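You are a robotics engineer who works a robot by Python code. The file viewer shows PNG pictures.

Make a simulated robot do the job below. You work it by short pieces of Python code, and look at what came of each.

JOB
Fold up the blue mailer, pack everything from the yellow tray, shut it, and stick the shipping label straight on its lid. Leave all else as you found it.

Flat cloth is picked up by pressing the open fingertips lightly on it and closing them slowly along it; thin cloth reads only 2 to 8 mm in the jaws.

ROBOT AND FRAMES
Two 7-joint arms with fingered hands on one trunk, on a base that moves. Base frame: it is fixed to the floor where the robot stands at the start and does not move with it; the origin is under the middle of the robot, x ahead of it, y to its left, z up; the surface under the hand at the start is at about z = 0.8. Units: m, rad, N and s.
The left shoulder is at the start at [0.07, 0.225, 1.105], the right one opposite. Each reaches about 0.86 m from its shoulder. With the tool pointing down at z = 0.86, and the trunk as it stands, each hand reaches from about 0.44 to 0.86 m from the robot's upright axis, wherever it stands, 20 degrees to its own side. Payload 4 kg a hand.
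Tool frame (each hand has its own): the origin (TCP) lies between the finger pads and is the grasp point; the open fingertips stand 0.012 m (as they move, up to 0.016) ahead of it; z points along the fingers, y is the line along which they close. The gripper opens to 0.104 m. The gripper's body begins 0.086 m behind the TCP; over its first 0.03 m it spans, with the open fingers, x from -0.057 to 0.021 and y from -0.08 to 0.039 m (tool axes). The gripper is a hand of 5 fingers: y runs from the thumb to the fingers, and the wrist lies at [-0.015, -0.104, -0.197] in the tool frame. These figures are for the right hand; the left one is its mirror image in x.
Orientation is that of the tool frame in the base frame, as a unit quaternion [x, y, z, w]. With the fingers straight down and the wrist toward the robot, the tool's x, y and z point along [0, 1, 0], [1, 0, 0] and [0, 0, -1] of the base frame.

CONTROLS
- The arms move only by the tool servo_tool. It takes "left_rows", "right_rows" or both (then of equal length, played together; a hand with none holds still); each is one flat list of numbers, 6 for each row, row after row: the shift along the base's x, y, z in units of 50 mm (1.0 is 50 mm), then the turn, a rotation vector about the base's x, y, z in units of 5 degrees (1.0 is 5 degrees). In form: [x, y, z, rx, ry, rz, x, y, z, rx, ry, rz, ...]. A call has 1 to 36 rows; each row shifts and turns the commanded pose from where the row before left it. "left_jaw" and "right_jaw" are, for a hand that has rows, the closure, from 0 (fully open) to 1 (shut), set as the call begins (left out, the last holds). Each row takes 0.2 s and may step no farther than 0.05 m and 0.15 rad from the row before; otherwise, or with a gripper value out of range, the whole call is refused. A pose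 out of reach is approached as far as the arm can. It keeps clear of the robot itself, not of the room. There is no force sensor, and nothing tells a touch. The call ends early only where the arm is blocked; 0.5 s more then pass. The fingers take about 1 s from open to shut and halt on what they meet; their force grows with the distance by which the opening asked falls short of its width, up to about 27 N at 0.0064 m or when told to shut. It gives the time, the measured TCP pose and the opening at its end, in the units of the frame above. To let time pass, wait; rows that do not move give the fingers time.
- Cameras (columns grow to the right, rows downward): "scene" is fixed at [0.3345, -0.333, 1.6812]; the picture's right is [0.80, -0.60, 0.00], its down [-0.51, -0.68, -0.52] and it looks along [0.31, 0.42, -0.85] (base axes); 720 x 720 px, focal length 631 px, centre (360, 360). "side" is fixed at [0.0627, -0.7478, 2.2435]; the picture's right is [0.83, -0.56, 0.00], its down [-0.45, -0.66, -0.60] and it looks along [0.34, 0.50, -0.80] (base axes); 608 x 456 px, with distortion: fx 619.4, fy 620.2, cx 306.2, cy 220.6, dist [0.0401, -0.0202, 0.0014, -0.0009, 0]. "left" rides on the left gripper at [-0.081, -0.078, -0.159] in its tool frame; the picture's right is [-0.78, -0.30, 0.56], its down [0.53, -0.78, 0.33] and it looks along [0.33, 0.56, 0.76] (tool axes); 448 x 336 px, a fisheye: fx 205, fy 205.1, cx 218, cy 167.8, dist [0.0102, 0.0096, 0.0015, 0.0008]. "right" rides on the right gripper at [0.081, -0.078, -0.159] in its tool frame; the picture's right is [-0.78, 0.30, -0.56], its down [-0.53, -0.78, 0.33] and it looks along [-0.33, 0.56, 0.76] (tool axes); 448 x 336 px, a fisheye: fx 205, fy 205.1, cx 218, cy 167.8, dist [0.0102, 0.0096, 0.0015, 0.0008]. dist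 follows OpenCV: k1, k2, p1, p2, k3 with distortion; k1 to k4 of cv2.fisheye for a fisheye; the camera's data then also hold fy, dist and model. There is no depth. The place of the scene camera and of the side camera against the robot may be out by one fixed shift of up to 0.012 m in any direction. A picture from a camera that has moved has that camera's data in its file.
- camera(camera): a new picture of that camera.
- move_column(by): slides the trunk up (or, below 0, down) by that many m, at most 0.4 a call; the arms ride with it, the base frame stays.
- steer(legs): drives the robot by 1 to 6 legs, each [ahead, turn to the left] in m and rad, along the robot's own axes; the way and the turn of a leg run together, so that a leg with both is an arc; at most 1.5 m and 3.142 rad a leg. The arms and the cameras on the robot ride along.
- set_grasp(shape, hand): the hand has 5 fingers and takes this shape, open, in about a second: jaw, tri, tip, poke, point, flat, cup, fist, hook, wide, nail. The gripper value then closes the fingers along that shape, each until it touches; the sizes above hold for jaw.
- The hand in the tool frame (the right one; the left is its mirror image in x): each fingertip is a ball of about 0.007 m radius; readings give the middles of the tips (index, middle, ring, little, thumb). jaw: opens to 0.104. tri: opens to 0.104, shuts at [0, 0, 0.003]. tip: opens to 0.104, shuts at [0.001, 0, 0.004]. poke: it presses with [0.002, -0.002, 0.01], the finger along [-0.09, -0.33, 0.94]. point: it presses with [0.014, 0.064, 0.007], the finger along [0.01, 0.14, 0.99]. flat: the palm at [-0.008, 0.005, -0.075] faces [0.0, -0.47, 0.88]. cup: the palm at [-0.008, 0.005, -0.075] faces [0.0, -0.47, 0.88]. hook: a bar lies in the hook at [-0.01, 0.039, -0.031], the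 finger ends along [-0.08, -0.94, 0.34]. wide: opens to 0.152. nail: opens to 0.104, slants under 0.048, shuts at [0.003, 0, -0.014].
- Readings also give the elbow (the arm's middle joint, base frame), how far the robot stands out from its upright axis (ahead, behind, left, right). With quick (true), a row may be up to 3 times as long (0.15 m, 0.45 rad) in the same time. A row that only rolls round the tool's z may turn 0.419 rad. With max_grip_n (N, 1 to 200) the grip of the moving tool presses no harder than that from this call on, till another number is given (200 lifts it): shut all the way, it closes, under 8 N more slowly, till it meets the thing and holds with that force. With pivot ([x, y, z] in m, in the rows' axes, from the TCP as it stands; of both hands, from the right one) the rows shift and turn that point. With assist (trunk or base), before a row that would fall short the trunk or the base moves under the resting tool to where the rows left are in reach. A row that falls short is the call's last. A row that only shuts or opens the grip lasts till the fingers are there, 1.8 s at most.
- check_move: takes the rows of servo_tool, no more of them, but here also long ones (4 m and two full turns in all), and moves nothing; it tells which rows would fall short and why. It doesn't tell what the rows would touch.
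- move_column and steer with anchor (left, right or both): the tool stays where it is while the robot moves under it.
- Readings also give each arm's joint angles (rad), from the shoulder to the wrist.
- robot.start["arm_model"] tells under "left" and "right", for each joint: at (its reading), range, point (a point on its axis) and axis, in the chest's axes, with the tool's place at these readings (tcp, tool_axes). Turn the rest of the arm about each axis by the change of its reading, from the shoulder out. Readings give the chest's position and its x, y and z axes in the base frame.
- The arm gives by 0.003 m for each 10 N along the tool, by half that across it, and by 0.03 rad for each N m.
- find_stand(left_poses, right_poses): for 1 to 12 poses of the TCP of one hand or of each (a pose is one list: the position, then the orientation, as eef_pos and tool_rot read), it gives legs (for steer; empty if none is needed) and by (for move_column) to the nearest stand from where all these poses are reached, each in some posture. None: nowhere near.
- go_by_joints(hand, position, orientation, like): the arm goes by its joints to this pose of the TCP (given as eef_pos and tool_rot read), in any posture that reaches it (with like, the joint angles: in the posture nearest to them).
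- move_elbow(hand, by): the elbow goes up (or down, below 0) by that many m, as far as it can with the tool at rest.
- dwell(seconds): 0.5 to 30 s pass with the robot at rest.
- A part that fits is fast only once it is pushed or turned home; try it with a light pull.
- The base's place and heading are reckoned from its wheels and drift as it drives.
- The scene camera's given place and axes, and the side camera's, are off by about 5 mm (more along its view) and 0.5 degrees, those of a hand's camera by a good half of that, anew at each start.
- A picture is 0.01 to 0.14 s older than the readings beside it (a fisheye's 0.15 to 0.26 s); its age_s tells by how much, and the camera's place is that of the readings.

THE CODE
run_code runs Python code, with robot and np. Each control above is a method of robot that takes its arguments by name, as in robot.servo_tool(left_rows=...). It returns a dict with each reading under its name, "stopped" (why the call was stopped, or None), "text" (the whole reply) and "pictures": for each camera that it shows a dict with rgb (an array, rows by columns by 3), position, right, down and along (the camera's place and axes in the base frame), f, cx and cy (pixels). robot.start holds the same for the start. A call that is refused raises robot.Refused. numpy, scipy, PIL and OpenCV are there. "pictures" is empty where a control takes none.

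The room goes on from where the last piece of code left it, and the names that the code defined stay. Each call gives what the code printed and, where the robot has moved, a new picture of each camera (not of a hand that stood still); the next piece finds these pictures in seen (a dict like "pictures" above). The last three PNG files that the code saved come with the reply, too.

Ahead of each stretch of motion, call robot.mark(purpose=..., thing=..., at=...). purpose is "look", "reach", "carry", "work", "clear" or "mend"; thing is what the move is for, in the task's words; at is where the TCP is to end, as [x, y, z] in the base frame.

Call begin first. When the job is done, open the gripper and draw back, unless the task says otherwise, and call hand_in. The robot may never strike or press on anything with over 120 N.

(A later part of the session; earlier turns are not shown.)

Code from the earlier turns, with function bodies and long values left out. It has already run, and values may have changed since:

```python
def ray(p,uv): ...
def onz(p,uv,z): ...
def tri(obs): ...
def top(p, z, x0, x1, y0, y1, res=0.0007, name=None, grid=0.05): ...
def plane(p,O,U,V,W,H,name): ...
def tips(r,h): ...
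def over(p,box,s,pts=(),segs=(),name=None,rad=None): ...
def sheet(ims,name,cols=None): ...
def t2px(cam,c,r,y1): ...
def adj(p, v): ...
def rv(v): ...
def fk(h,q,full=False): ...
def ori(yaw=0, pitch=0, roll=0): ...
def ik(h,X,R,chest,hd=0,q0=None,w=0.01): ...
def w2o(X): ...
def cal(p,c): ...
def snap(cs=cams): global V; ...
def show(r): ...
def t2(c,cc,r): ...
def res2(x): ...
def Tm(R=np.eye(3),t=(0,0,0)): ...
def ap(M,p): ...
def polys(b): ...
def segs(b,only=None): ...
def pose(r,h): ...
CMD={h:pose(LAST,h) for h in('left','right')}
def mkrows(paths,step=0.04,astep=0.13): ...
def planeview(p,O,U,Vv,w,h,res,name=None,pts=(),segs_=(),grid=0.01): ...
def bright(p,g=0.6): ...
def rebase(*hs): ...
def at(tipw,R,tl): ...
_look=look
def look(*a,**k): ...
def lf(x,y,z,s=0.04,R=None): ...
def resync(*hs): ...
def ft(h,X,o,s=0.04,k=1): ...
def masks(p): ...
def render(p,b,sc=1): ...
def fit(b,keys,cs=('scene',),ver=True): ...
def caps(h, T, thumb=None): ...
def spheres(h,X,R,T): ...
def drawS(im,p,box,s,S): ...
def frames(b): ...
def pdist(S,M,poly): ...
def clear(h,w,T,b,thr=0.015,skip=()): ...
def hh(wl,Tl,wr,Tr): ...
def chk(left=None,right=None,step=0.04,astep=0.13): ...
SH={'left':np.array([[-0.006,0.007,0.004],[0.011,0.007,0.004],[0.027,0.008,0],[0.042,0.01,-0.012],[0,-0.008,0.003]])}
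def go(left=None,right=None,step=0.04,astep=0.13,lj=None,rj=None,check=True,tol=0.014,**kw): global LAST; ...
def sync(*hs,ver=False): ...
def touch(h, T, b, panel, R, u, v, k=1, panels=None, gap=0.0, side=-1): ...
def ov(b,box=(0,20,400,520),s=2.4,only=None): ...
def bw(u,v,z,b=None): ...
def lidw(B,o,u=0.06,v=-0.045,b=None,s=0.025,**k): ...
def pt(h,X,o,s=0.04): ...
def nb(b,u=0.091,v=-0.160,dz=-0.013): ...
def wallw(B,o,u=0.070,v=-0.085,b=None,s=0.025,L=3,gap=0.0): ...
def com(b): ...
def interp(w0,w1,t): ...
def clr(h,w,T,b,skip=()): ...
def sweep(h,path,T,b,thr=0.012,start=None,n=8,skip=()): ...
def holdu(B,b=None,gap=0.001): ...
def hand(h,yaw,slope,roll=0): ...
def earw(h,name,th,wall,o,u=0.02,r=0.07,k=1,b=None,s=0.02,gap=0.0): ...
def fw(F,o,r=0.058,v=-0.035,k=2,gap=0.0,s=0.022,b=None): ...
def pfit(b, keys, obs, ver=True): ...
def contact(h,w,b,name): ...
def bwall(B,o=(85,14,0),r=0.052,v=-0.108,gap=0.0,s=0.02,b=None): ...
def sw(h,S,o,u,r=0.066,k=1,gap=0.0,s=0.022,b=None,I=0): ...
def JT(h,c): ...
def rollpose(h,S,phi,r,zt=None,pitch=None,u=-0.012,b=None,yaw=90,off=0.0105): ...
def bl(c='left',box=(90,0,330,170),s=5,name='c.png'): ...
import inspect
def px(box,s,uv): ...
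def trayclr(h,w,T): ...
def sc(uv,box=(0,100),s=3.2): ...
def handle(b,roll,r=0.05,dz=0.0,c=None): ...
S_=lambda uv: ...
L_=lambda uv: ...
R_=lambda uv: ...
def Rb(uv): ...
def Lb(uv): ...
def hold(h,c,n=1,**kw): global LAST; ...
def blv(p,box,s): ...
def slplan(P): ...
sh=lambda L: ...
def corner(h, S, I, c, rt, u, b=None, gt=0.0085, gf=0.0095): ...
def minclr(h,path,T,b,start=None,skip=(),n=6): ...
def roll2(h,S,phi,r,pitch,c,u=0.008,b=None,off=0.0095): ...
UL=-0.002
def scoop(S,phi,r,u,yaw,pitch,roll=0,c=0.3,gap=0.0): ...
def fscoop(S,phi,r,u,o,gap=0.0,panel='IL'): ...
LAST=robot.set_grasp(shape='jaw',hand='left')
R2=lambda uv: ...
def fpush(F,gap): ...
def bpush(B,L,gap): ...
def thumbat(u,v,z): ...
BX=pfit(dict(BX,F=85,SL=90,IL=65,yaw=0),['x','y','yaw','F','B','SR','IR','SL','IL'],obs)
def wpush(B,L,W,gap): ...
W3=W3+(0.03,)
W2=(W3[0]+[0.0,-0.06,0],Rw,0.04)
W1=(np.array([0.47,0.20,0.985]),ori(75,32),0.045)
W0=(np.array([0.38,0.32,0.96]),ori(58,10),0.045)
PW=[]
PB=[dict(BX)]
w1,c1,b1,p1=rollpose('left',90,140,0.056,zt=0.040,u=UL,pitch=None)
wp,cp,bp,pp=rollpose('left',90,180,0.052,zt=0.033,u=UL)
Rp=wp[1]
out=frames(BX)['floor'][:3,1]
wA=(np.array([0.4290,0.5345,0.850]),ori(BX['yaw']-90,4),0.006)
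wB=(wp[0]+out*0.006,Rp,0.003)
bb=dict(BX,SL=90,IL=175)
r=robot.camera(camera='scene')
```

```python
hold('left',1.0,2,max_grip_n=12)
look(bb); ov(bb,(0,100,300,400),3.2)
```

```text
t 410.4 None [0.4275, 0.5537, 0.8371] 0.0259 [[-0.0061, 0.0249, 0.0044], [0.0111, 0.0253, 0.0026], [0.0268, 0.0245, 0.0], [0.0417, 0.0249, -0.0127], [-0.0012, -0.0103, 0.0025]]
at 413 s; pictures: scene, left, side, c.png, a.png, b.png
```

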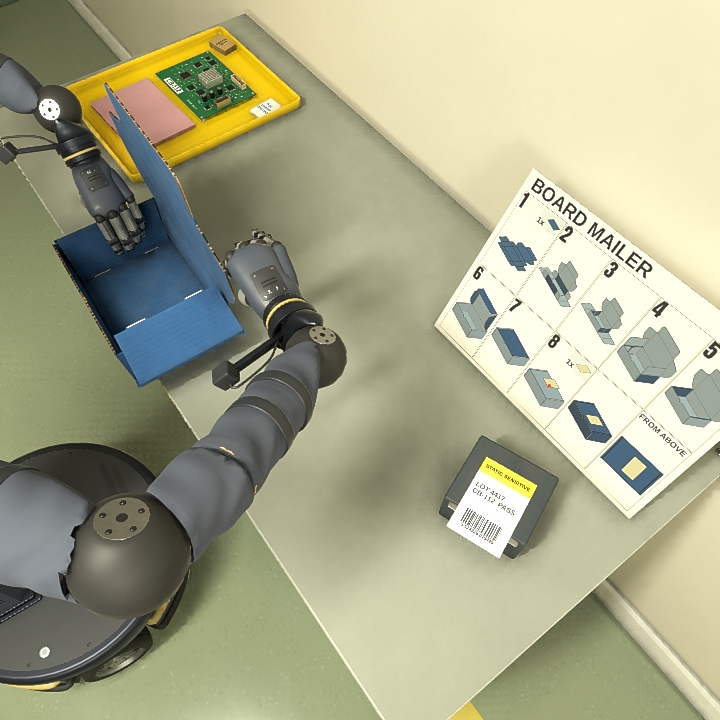

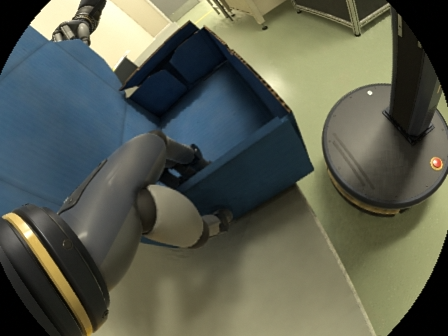

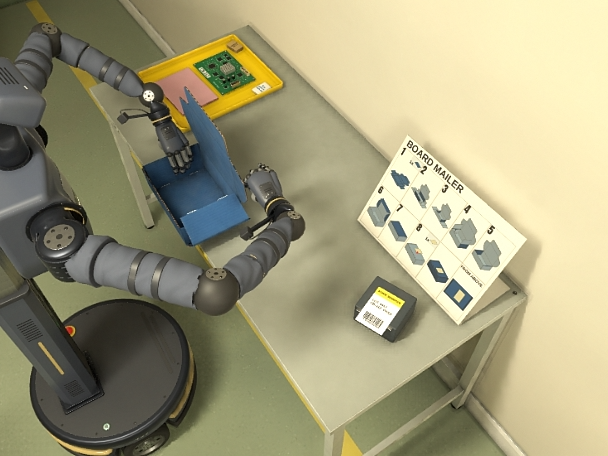

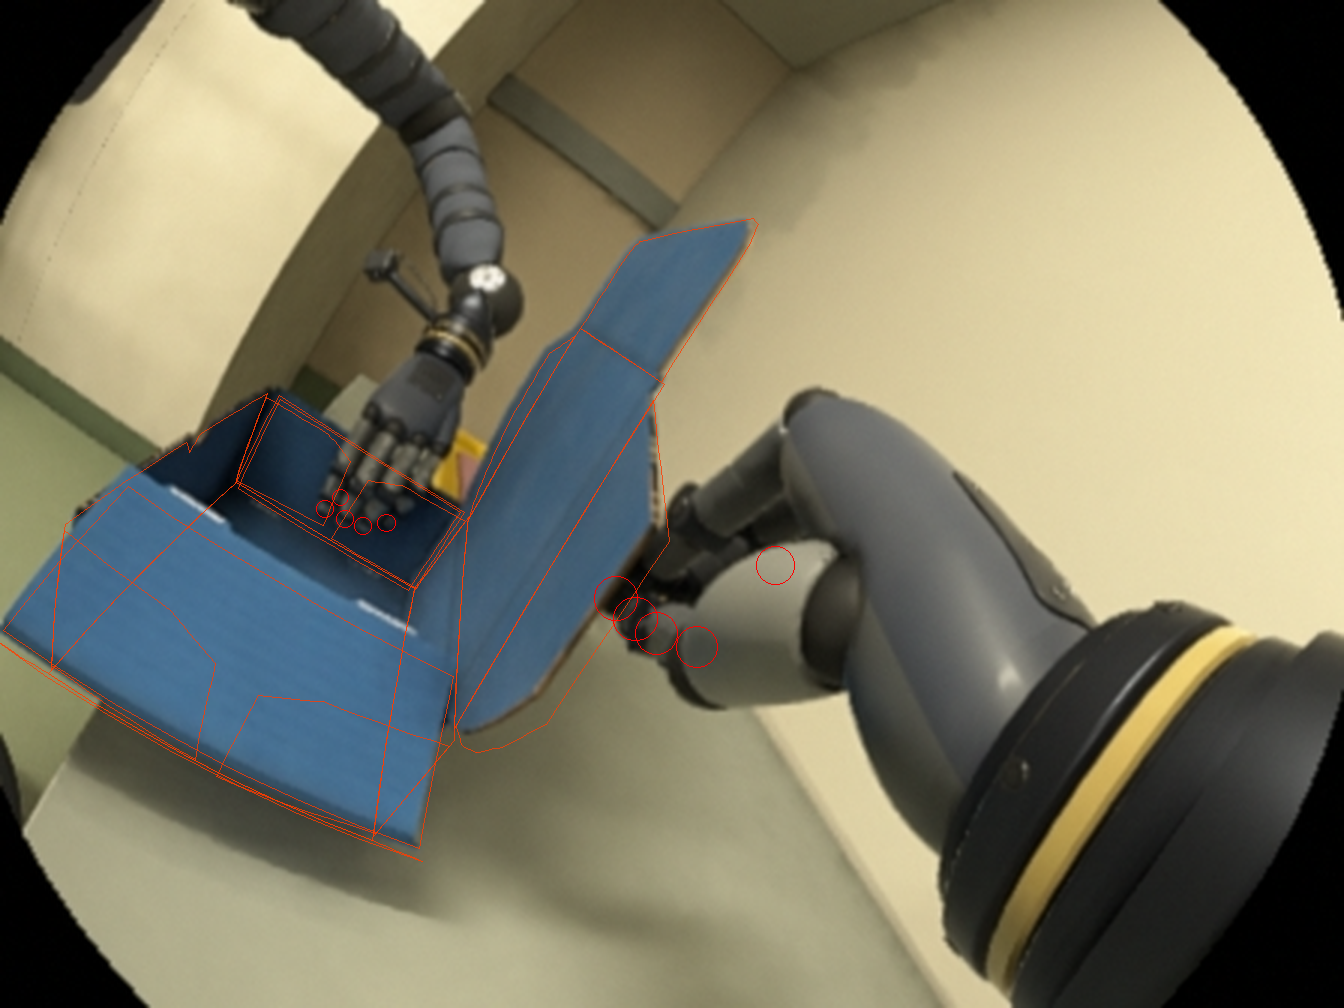

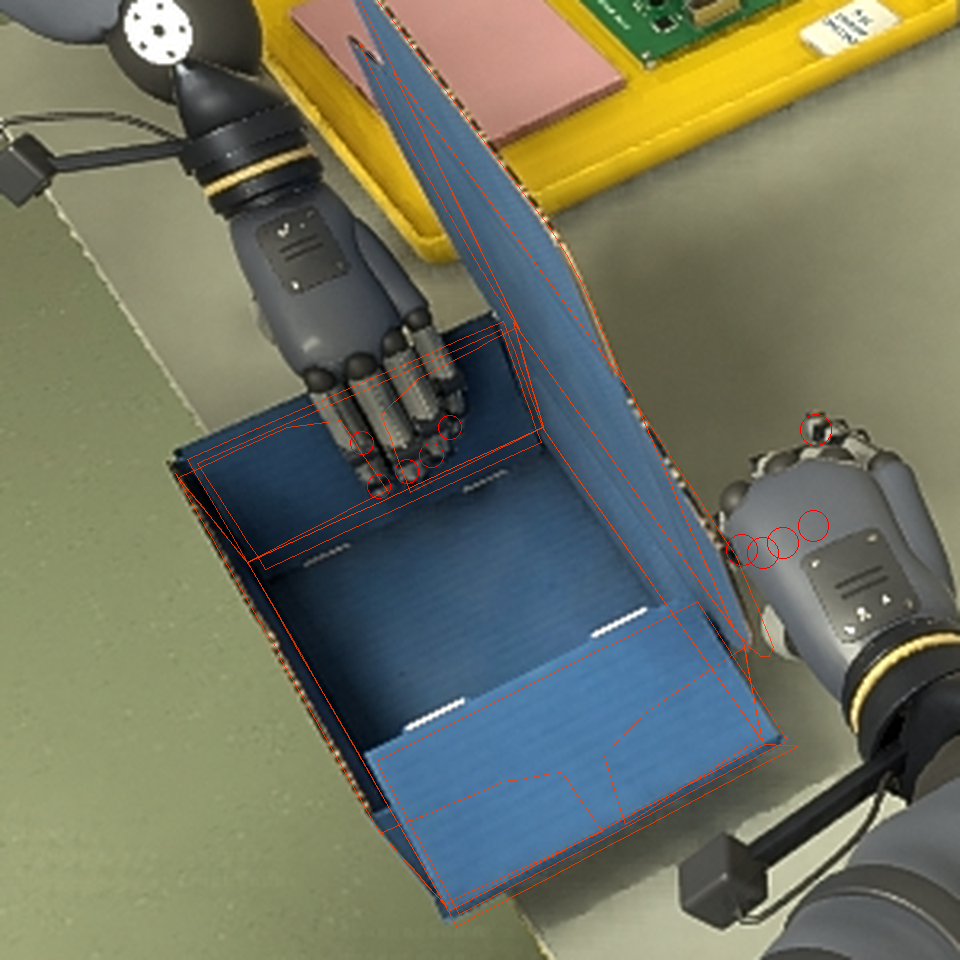

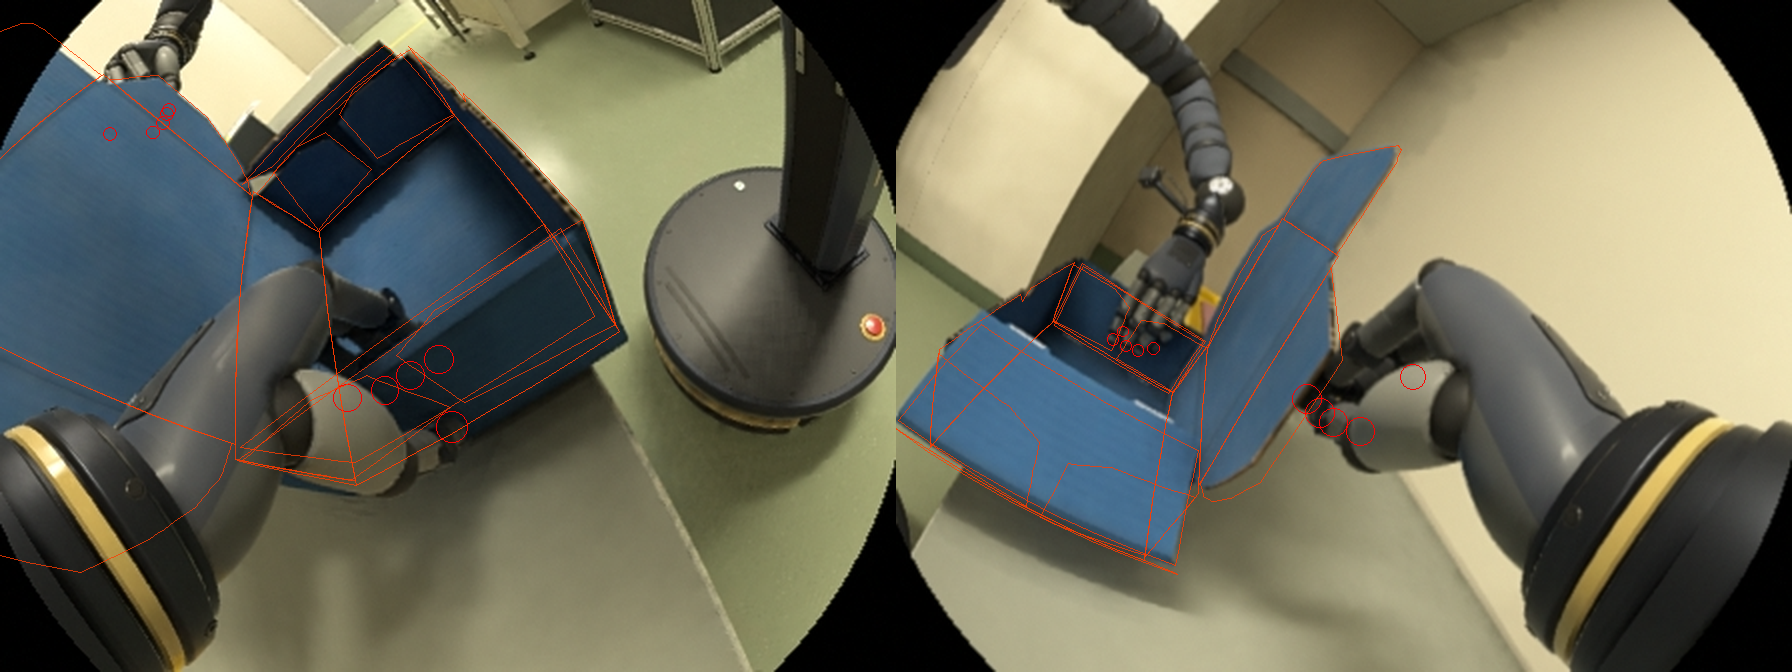

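```python
hold('left',1.0,2,max_grip_n=12)
look(bb); ov(bb,(0,100,300,400),3.2)
bl('scene',(50,180,200,310),7,'c.png')
```

```text
t 415.8 None [0.4274, 0.5536, 0.837] 0.0262 [[-0.0061, 0.0249, 0.0044], [0.0111, 0.0253, 0.0026], [0.0268, 0.0245, 0.0], [0.0417, 0.0249, -0.0127], [0.0, -0.0095, 0.0016]]
at 419 s; pictures: scene, side, a.png, b.png, c.png
```

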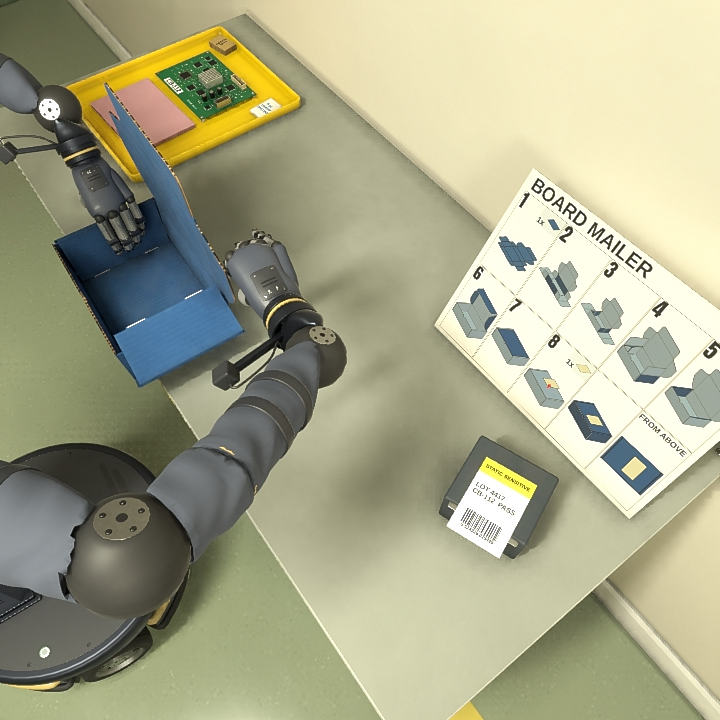

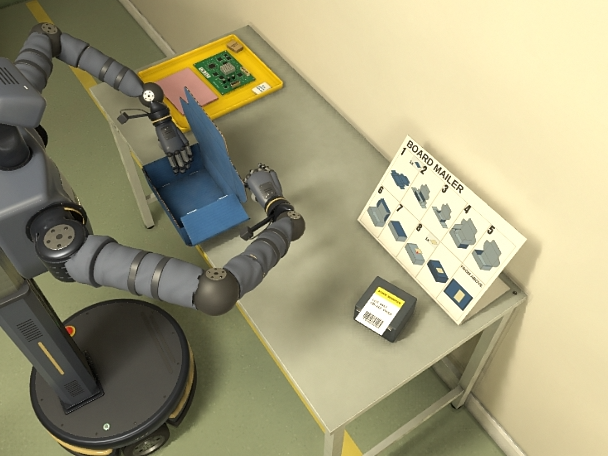

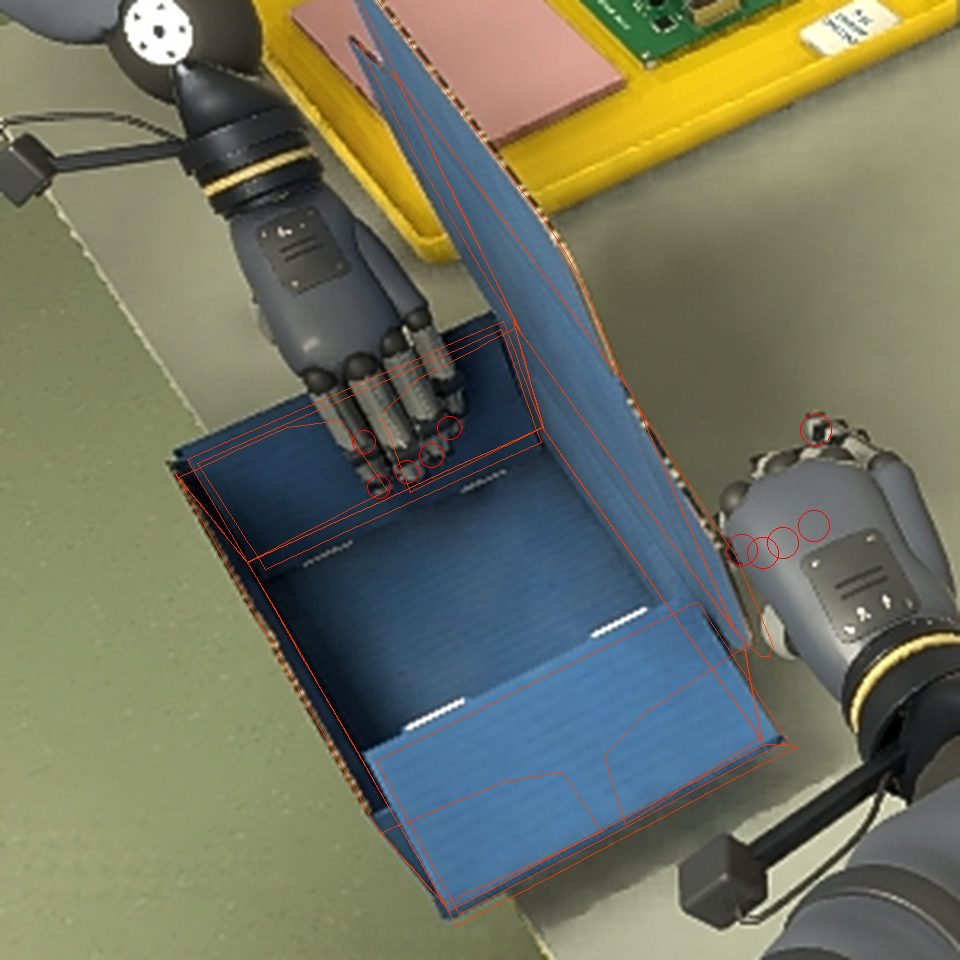

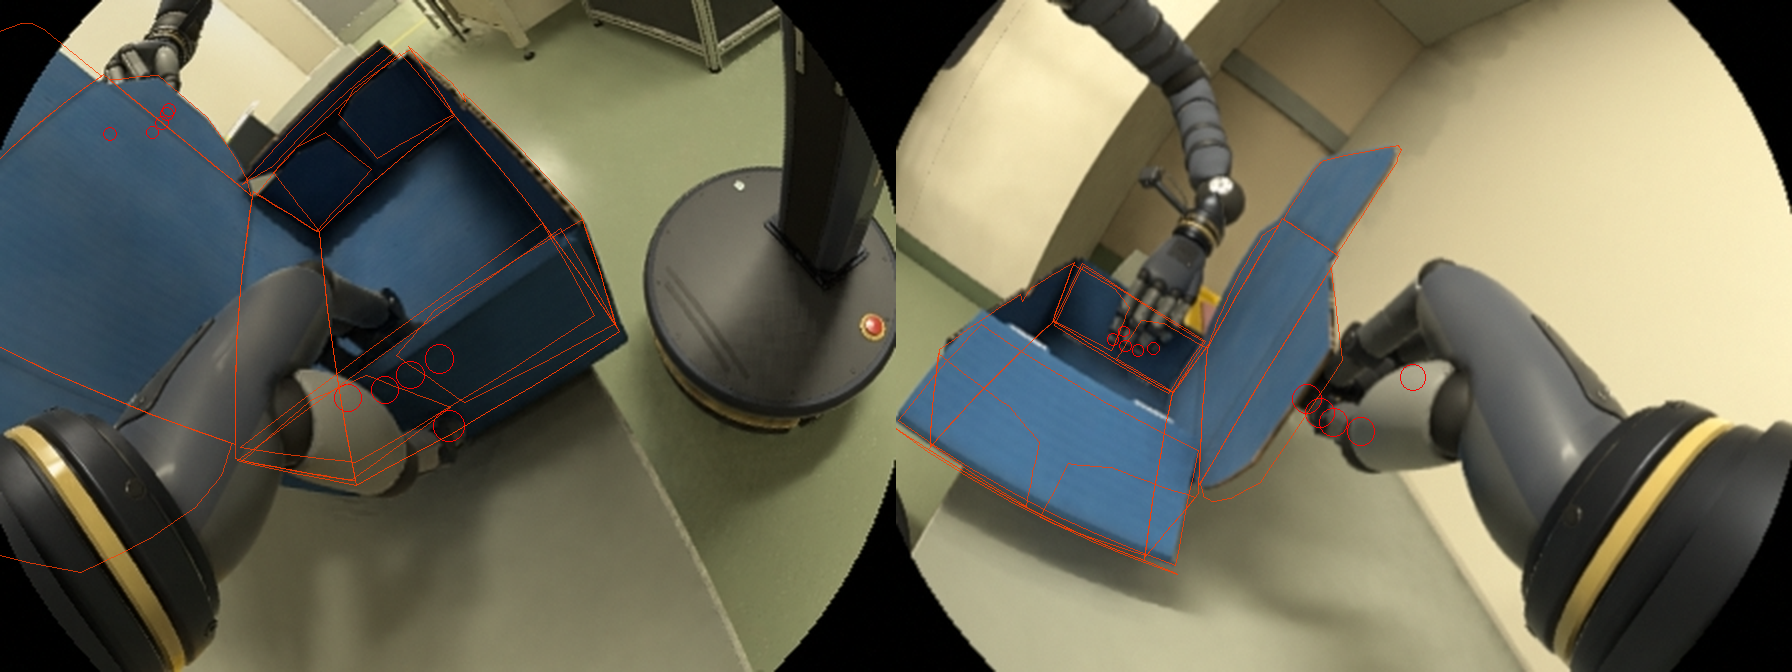

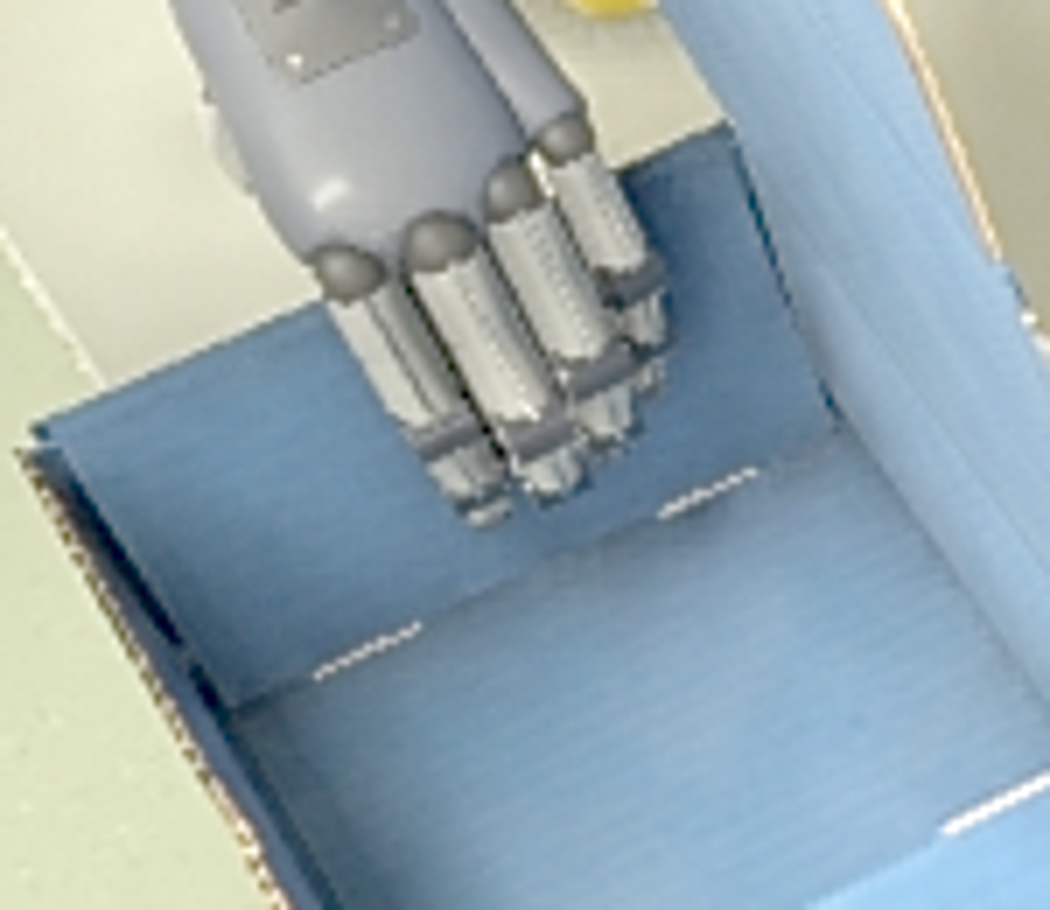

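```python
robot.mark(purpose='work',thing='mailer left inner wall tabs',at=[float(x) for x in CMD['left'][0]])
hold('left',1.0,6,max_grip_n=19)
hold('left',1.0,2,max_grip_n=19)
look(bb); ov(bb,(0,100,300,400),3.2)
bl('scene',(50,180,200,310),7,'c.png')
```

```text
t 421.1 None [0.4273, 0.5538, 0.837] 0.0255 [[-0.0066, 0.0225, 0.0044], [0.0113, 0.0242, 0.0026], [0.0267, 0.0242, 0.0002], [0.0431, 0.023, -0.0126], [-0.0006, -0.0094, 0.0019]]
t 422.0 None [0.4274, 0.5538, 0.8371] 0.0252 [[-0.0066, 0.0225, 0.0044], [0.0113, 0.0242, 0.0026], [0.0267, 0.0242, 0.0002], [0.0431, 0.023, -0.0126], [-0.0006, -0.0094, 0.0019]]
at 425 s; pictures: scene, side, a.png, b.png, c.png
```

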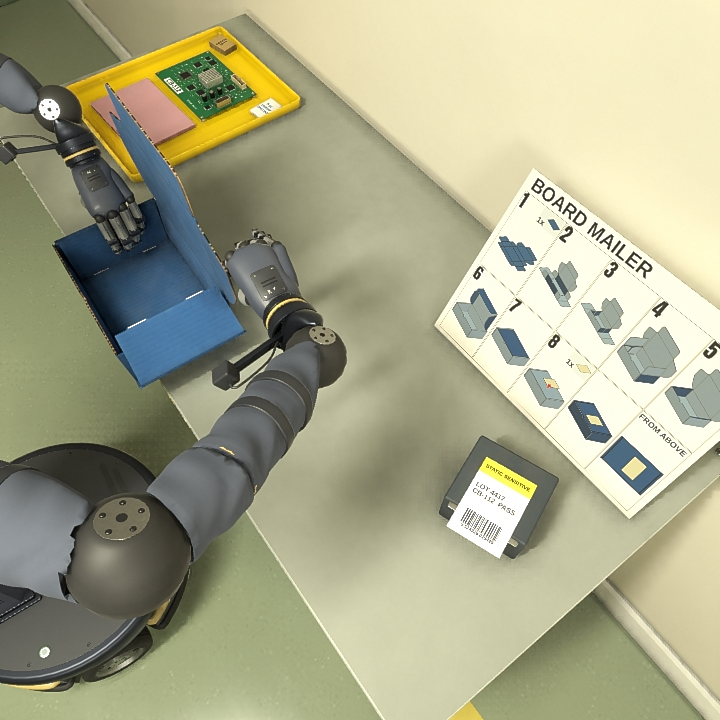

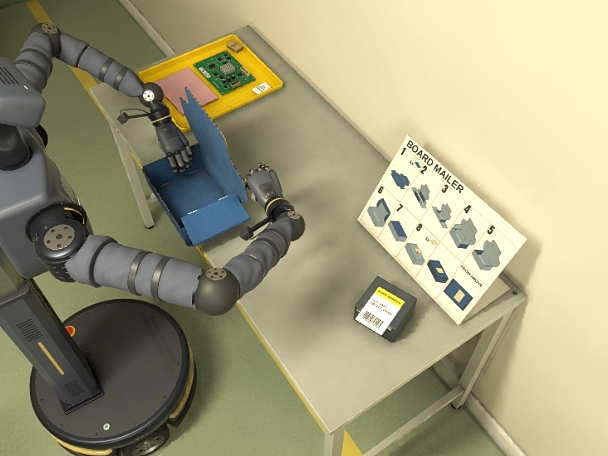

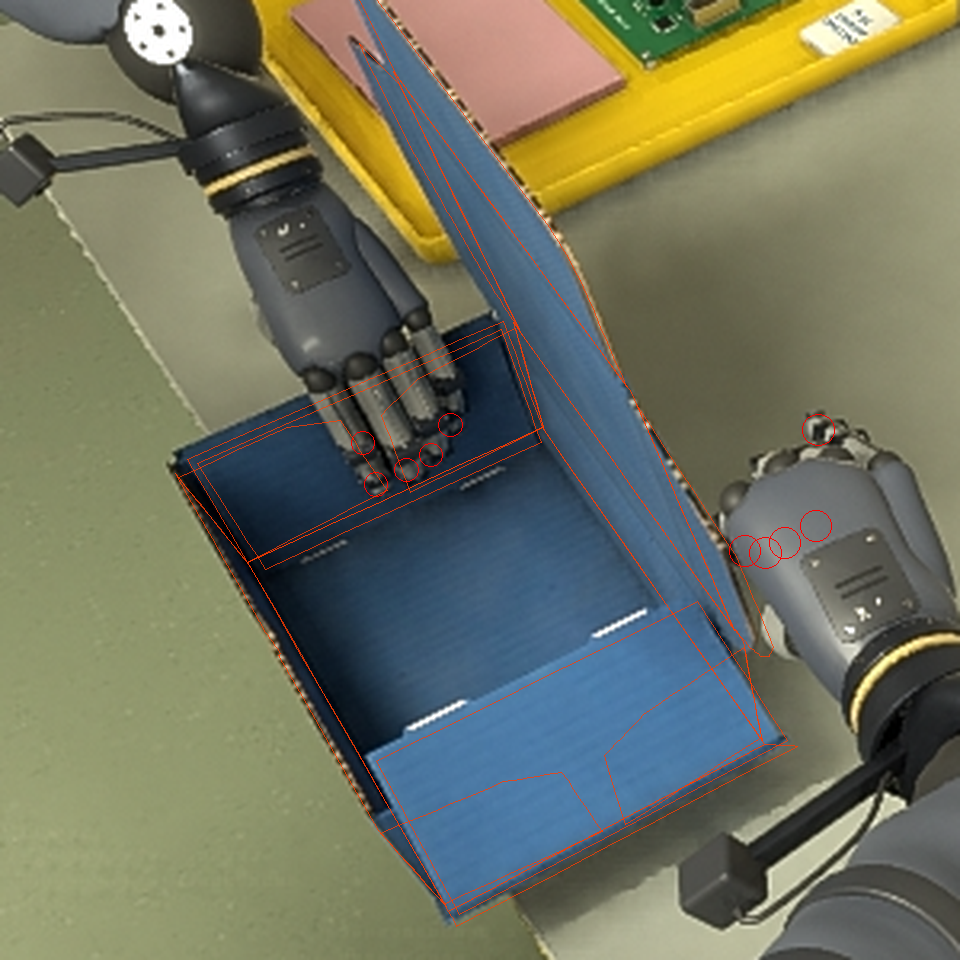

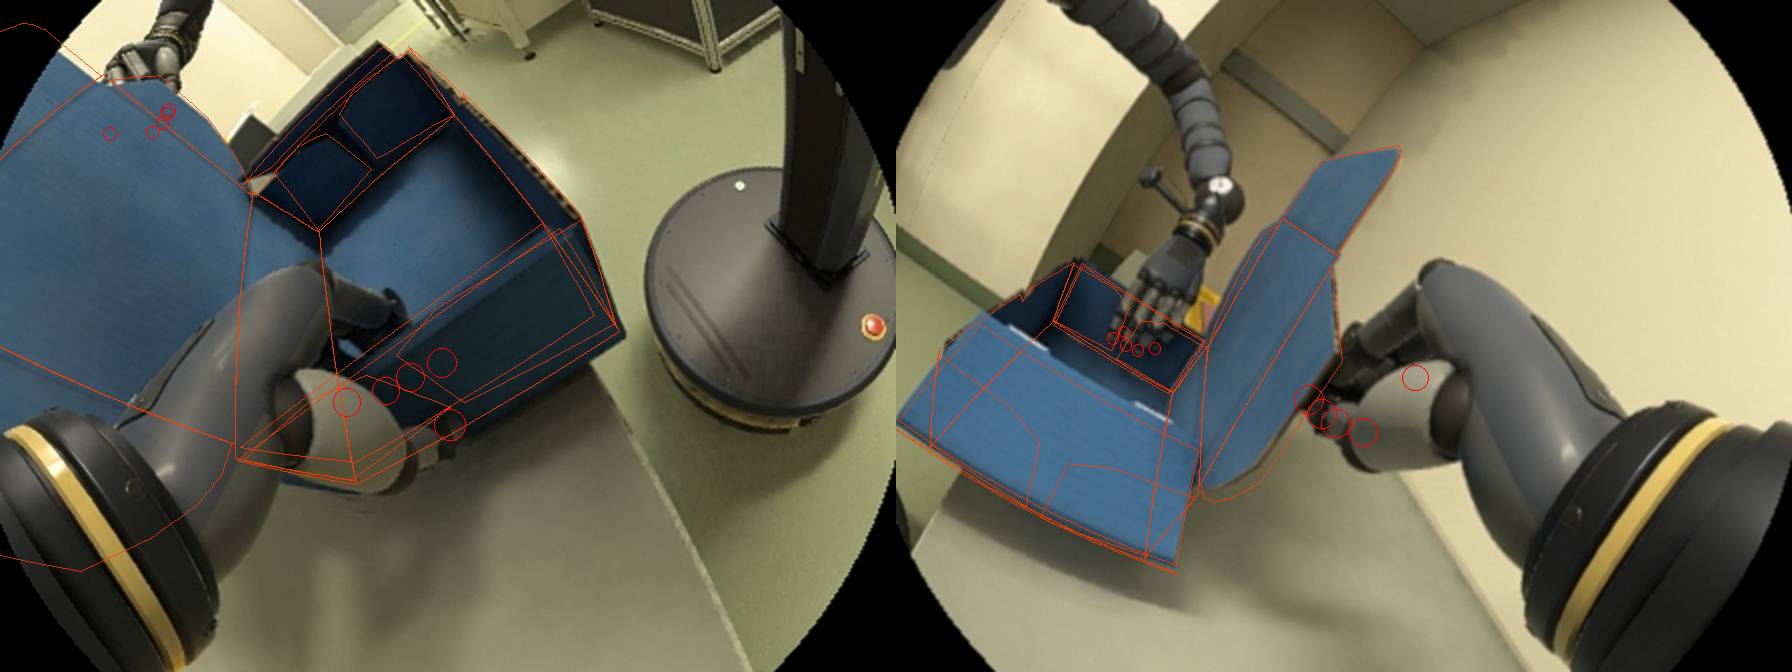

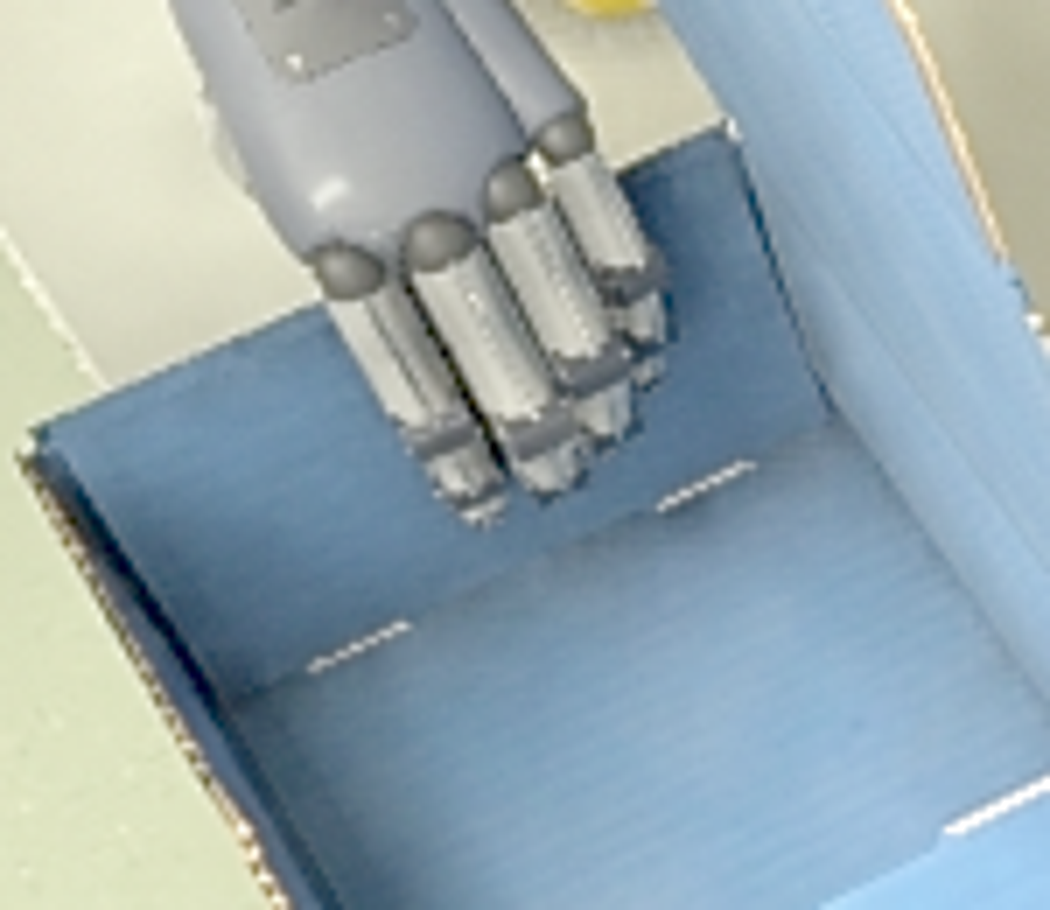

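```python
hold('left',1.0,6,max_grip_n=200)
hold('left',1.0,2)
look(bb); ov(bb,(0,100,300,400),3.2)
bl('scene',(50,180,200,310),7,'c.png')
```

```text
t 428.3 None [0.4272, 0.5535, 0.8371] 0.0162 [[-0.0049, 0.0158, 0.0037], [0.01, 0.0183, 0.0024], [0.0269, 0.0173, -0.0001], [0.0428, 0.0179, -0.0118], [-0.0001, -0.0021, -0.0006]]
t 429.2 None [0.4273, 0.5535, 0.8371] 0.0162 [[-0.0045, 0.0159, 0.0029], [0.0096, 0.0169, 0.0021], [0.0272, 0.017, -0.0002], [0.0428, 0.0179, -0.0118], [-0.0001, -0.0021, -0.0006]]
at 432 s; pictures: scene, left, side, a.png, b.png, c.png
```

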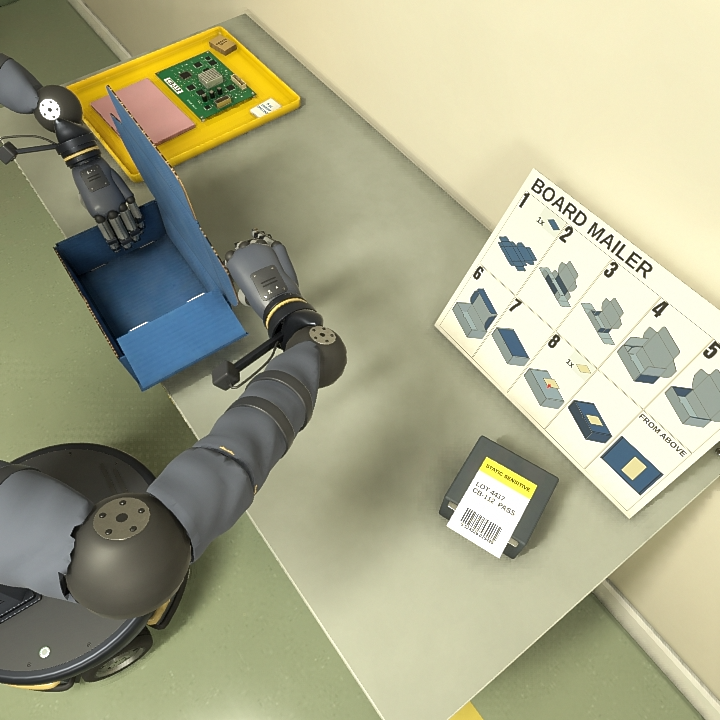

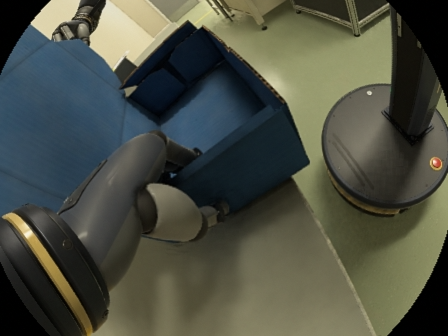

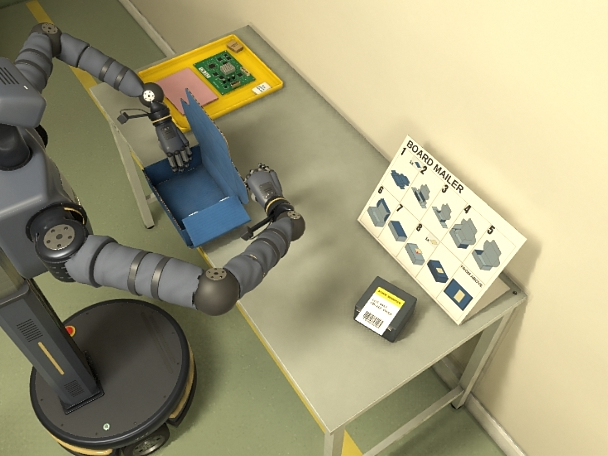

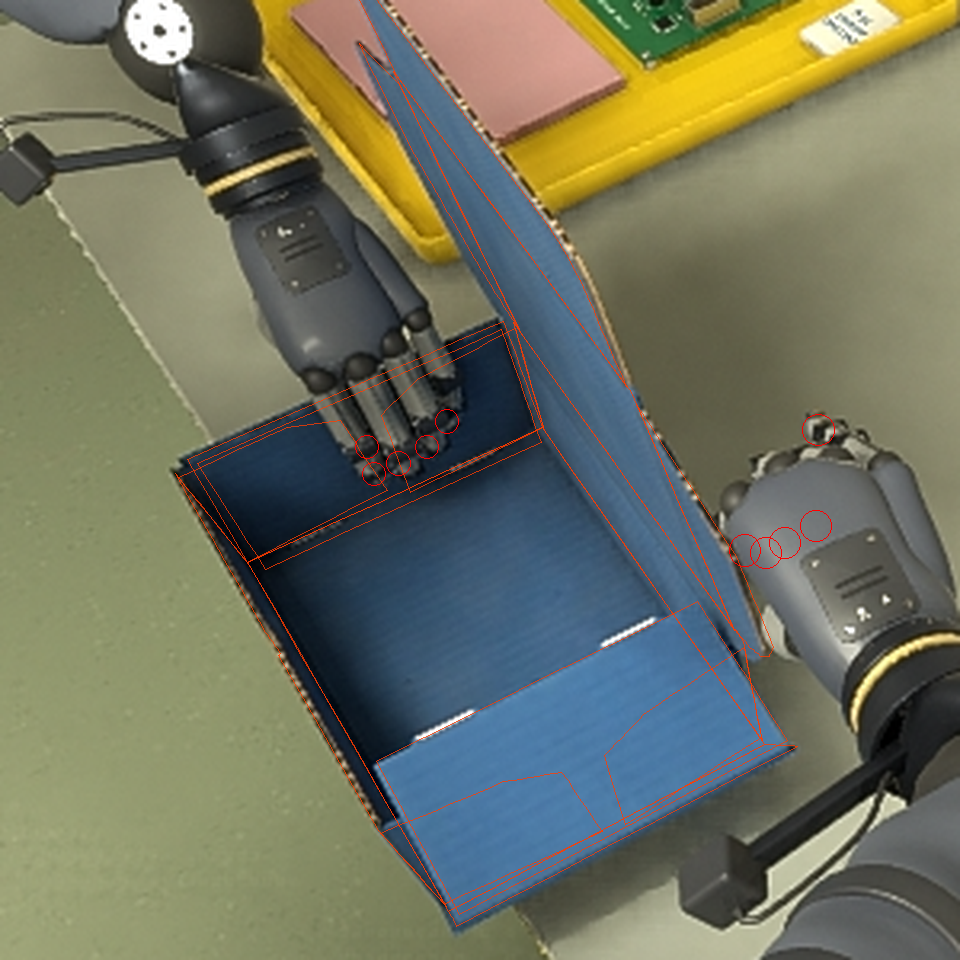

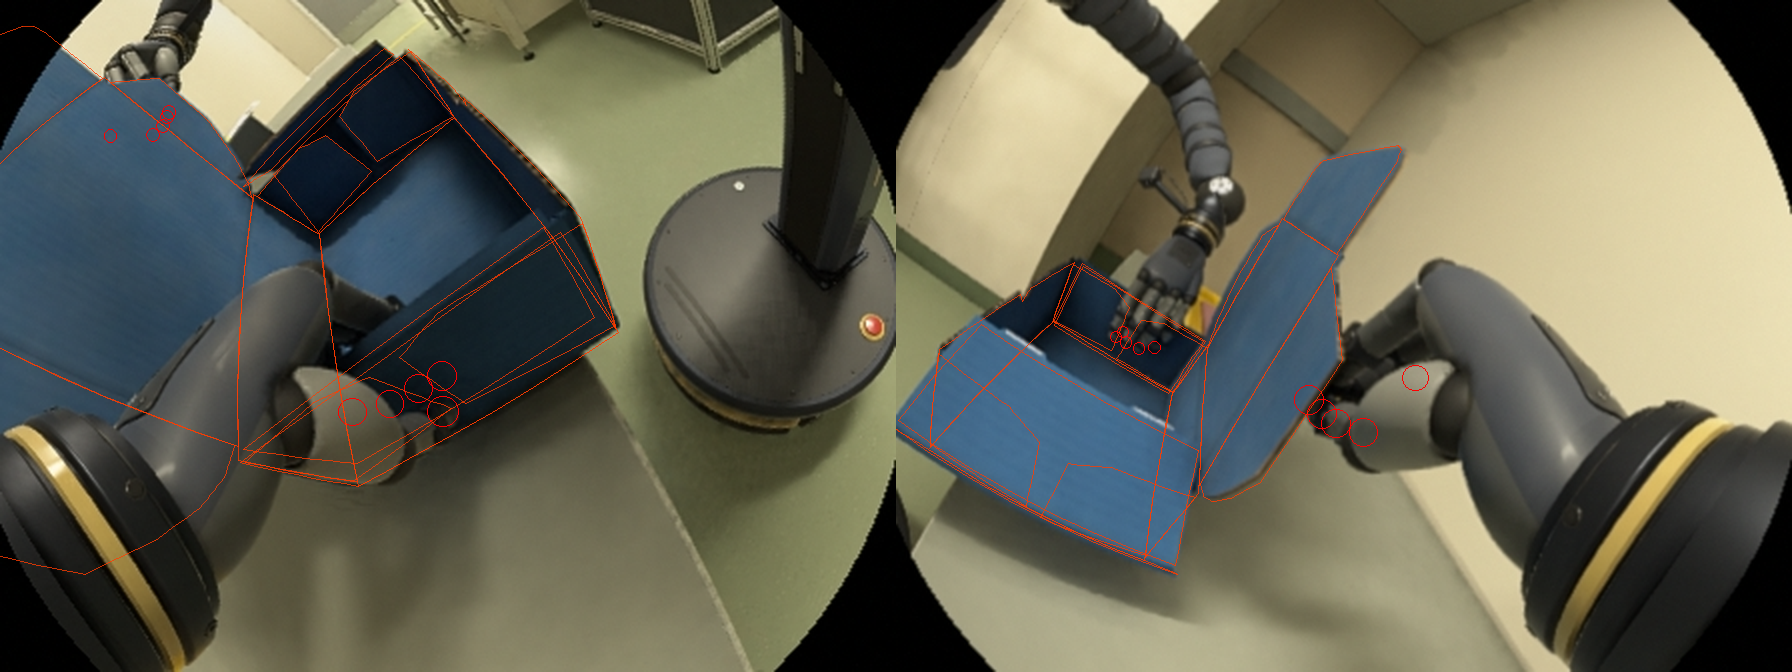

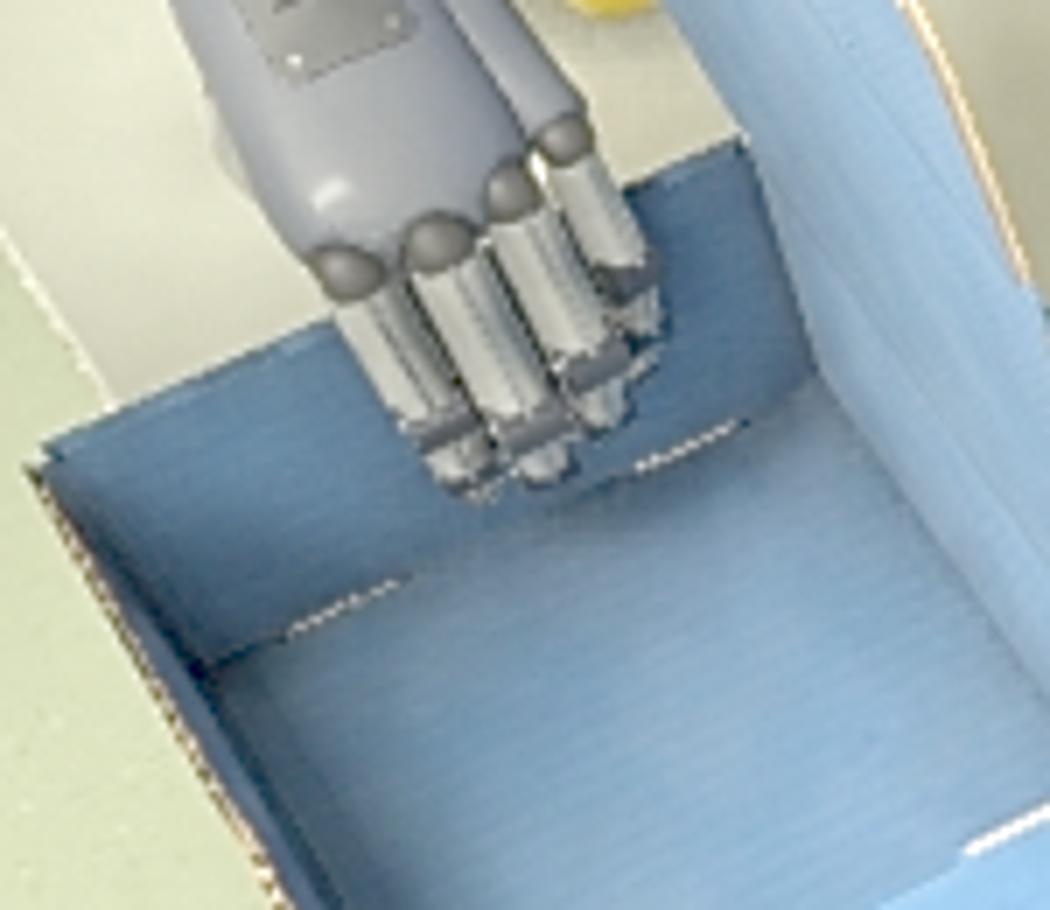

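```python
bl('left',(200,60,330,200),8,'b.png'); bl('right',(60,110,180,220),8,'a.png')
print(SH['right'], W0, W1, W2, W3)
```

```text
[[ 0.006  0.007  0.004]
 [-0.011  0.007  0.004]
 [-0.027  0.008  0.   ]
 [-0.042  0.01  -0.012]
 [-0.    -0.008  0.003]] (array([0.38, 0.32, 0.96]), array([[-0.848 ,  0.5219,  0.092 ],
       [ 0.5299,  0.8352,  0.1473],
       [ 0.    ,  0.1736, -0.9848]]), 0.045) (array([0.47 , 0.2  , 0.985]), array([[-0.9659,  0.2195,  0.1372],
       [ 0.2588,  0.8192,  0.5119],
       [ 0.    ,  0.5299, -0.848 ]]), 0.045) (array([0.5899, 0.1749, 0.9867]), array([[-0.9945,  0.0739,  0.0739],
       [ 0.1045,  0.7032,  0.7032],
       [ 0.    ,  0.7071, -0.7071]]), 0.04) (array([0.5899, 0.2349, 0.9867]), array([[-0.9945,  0.0739,  0.0739],
       [ 0.1045,  0.7032,  0.7032],
       [ 0.    ,  0.7071, -0.7071]]), 0.03)
at 432 s; pictures: b.png, a.png
```

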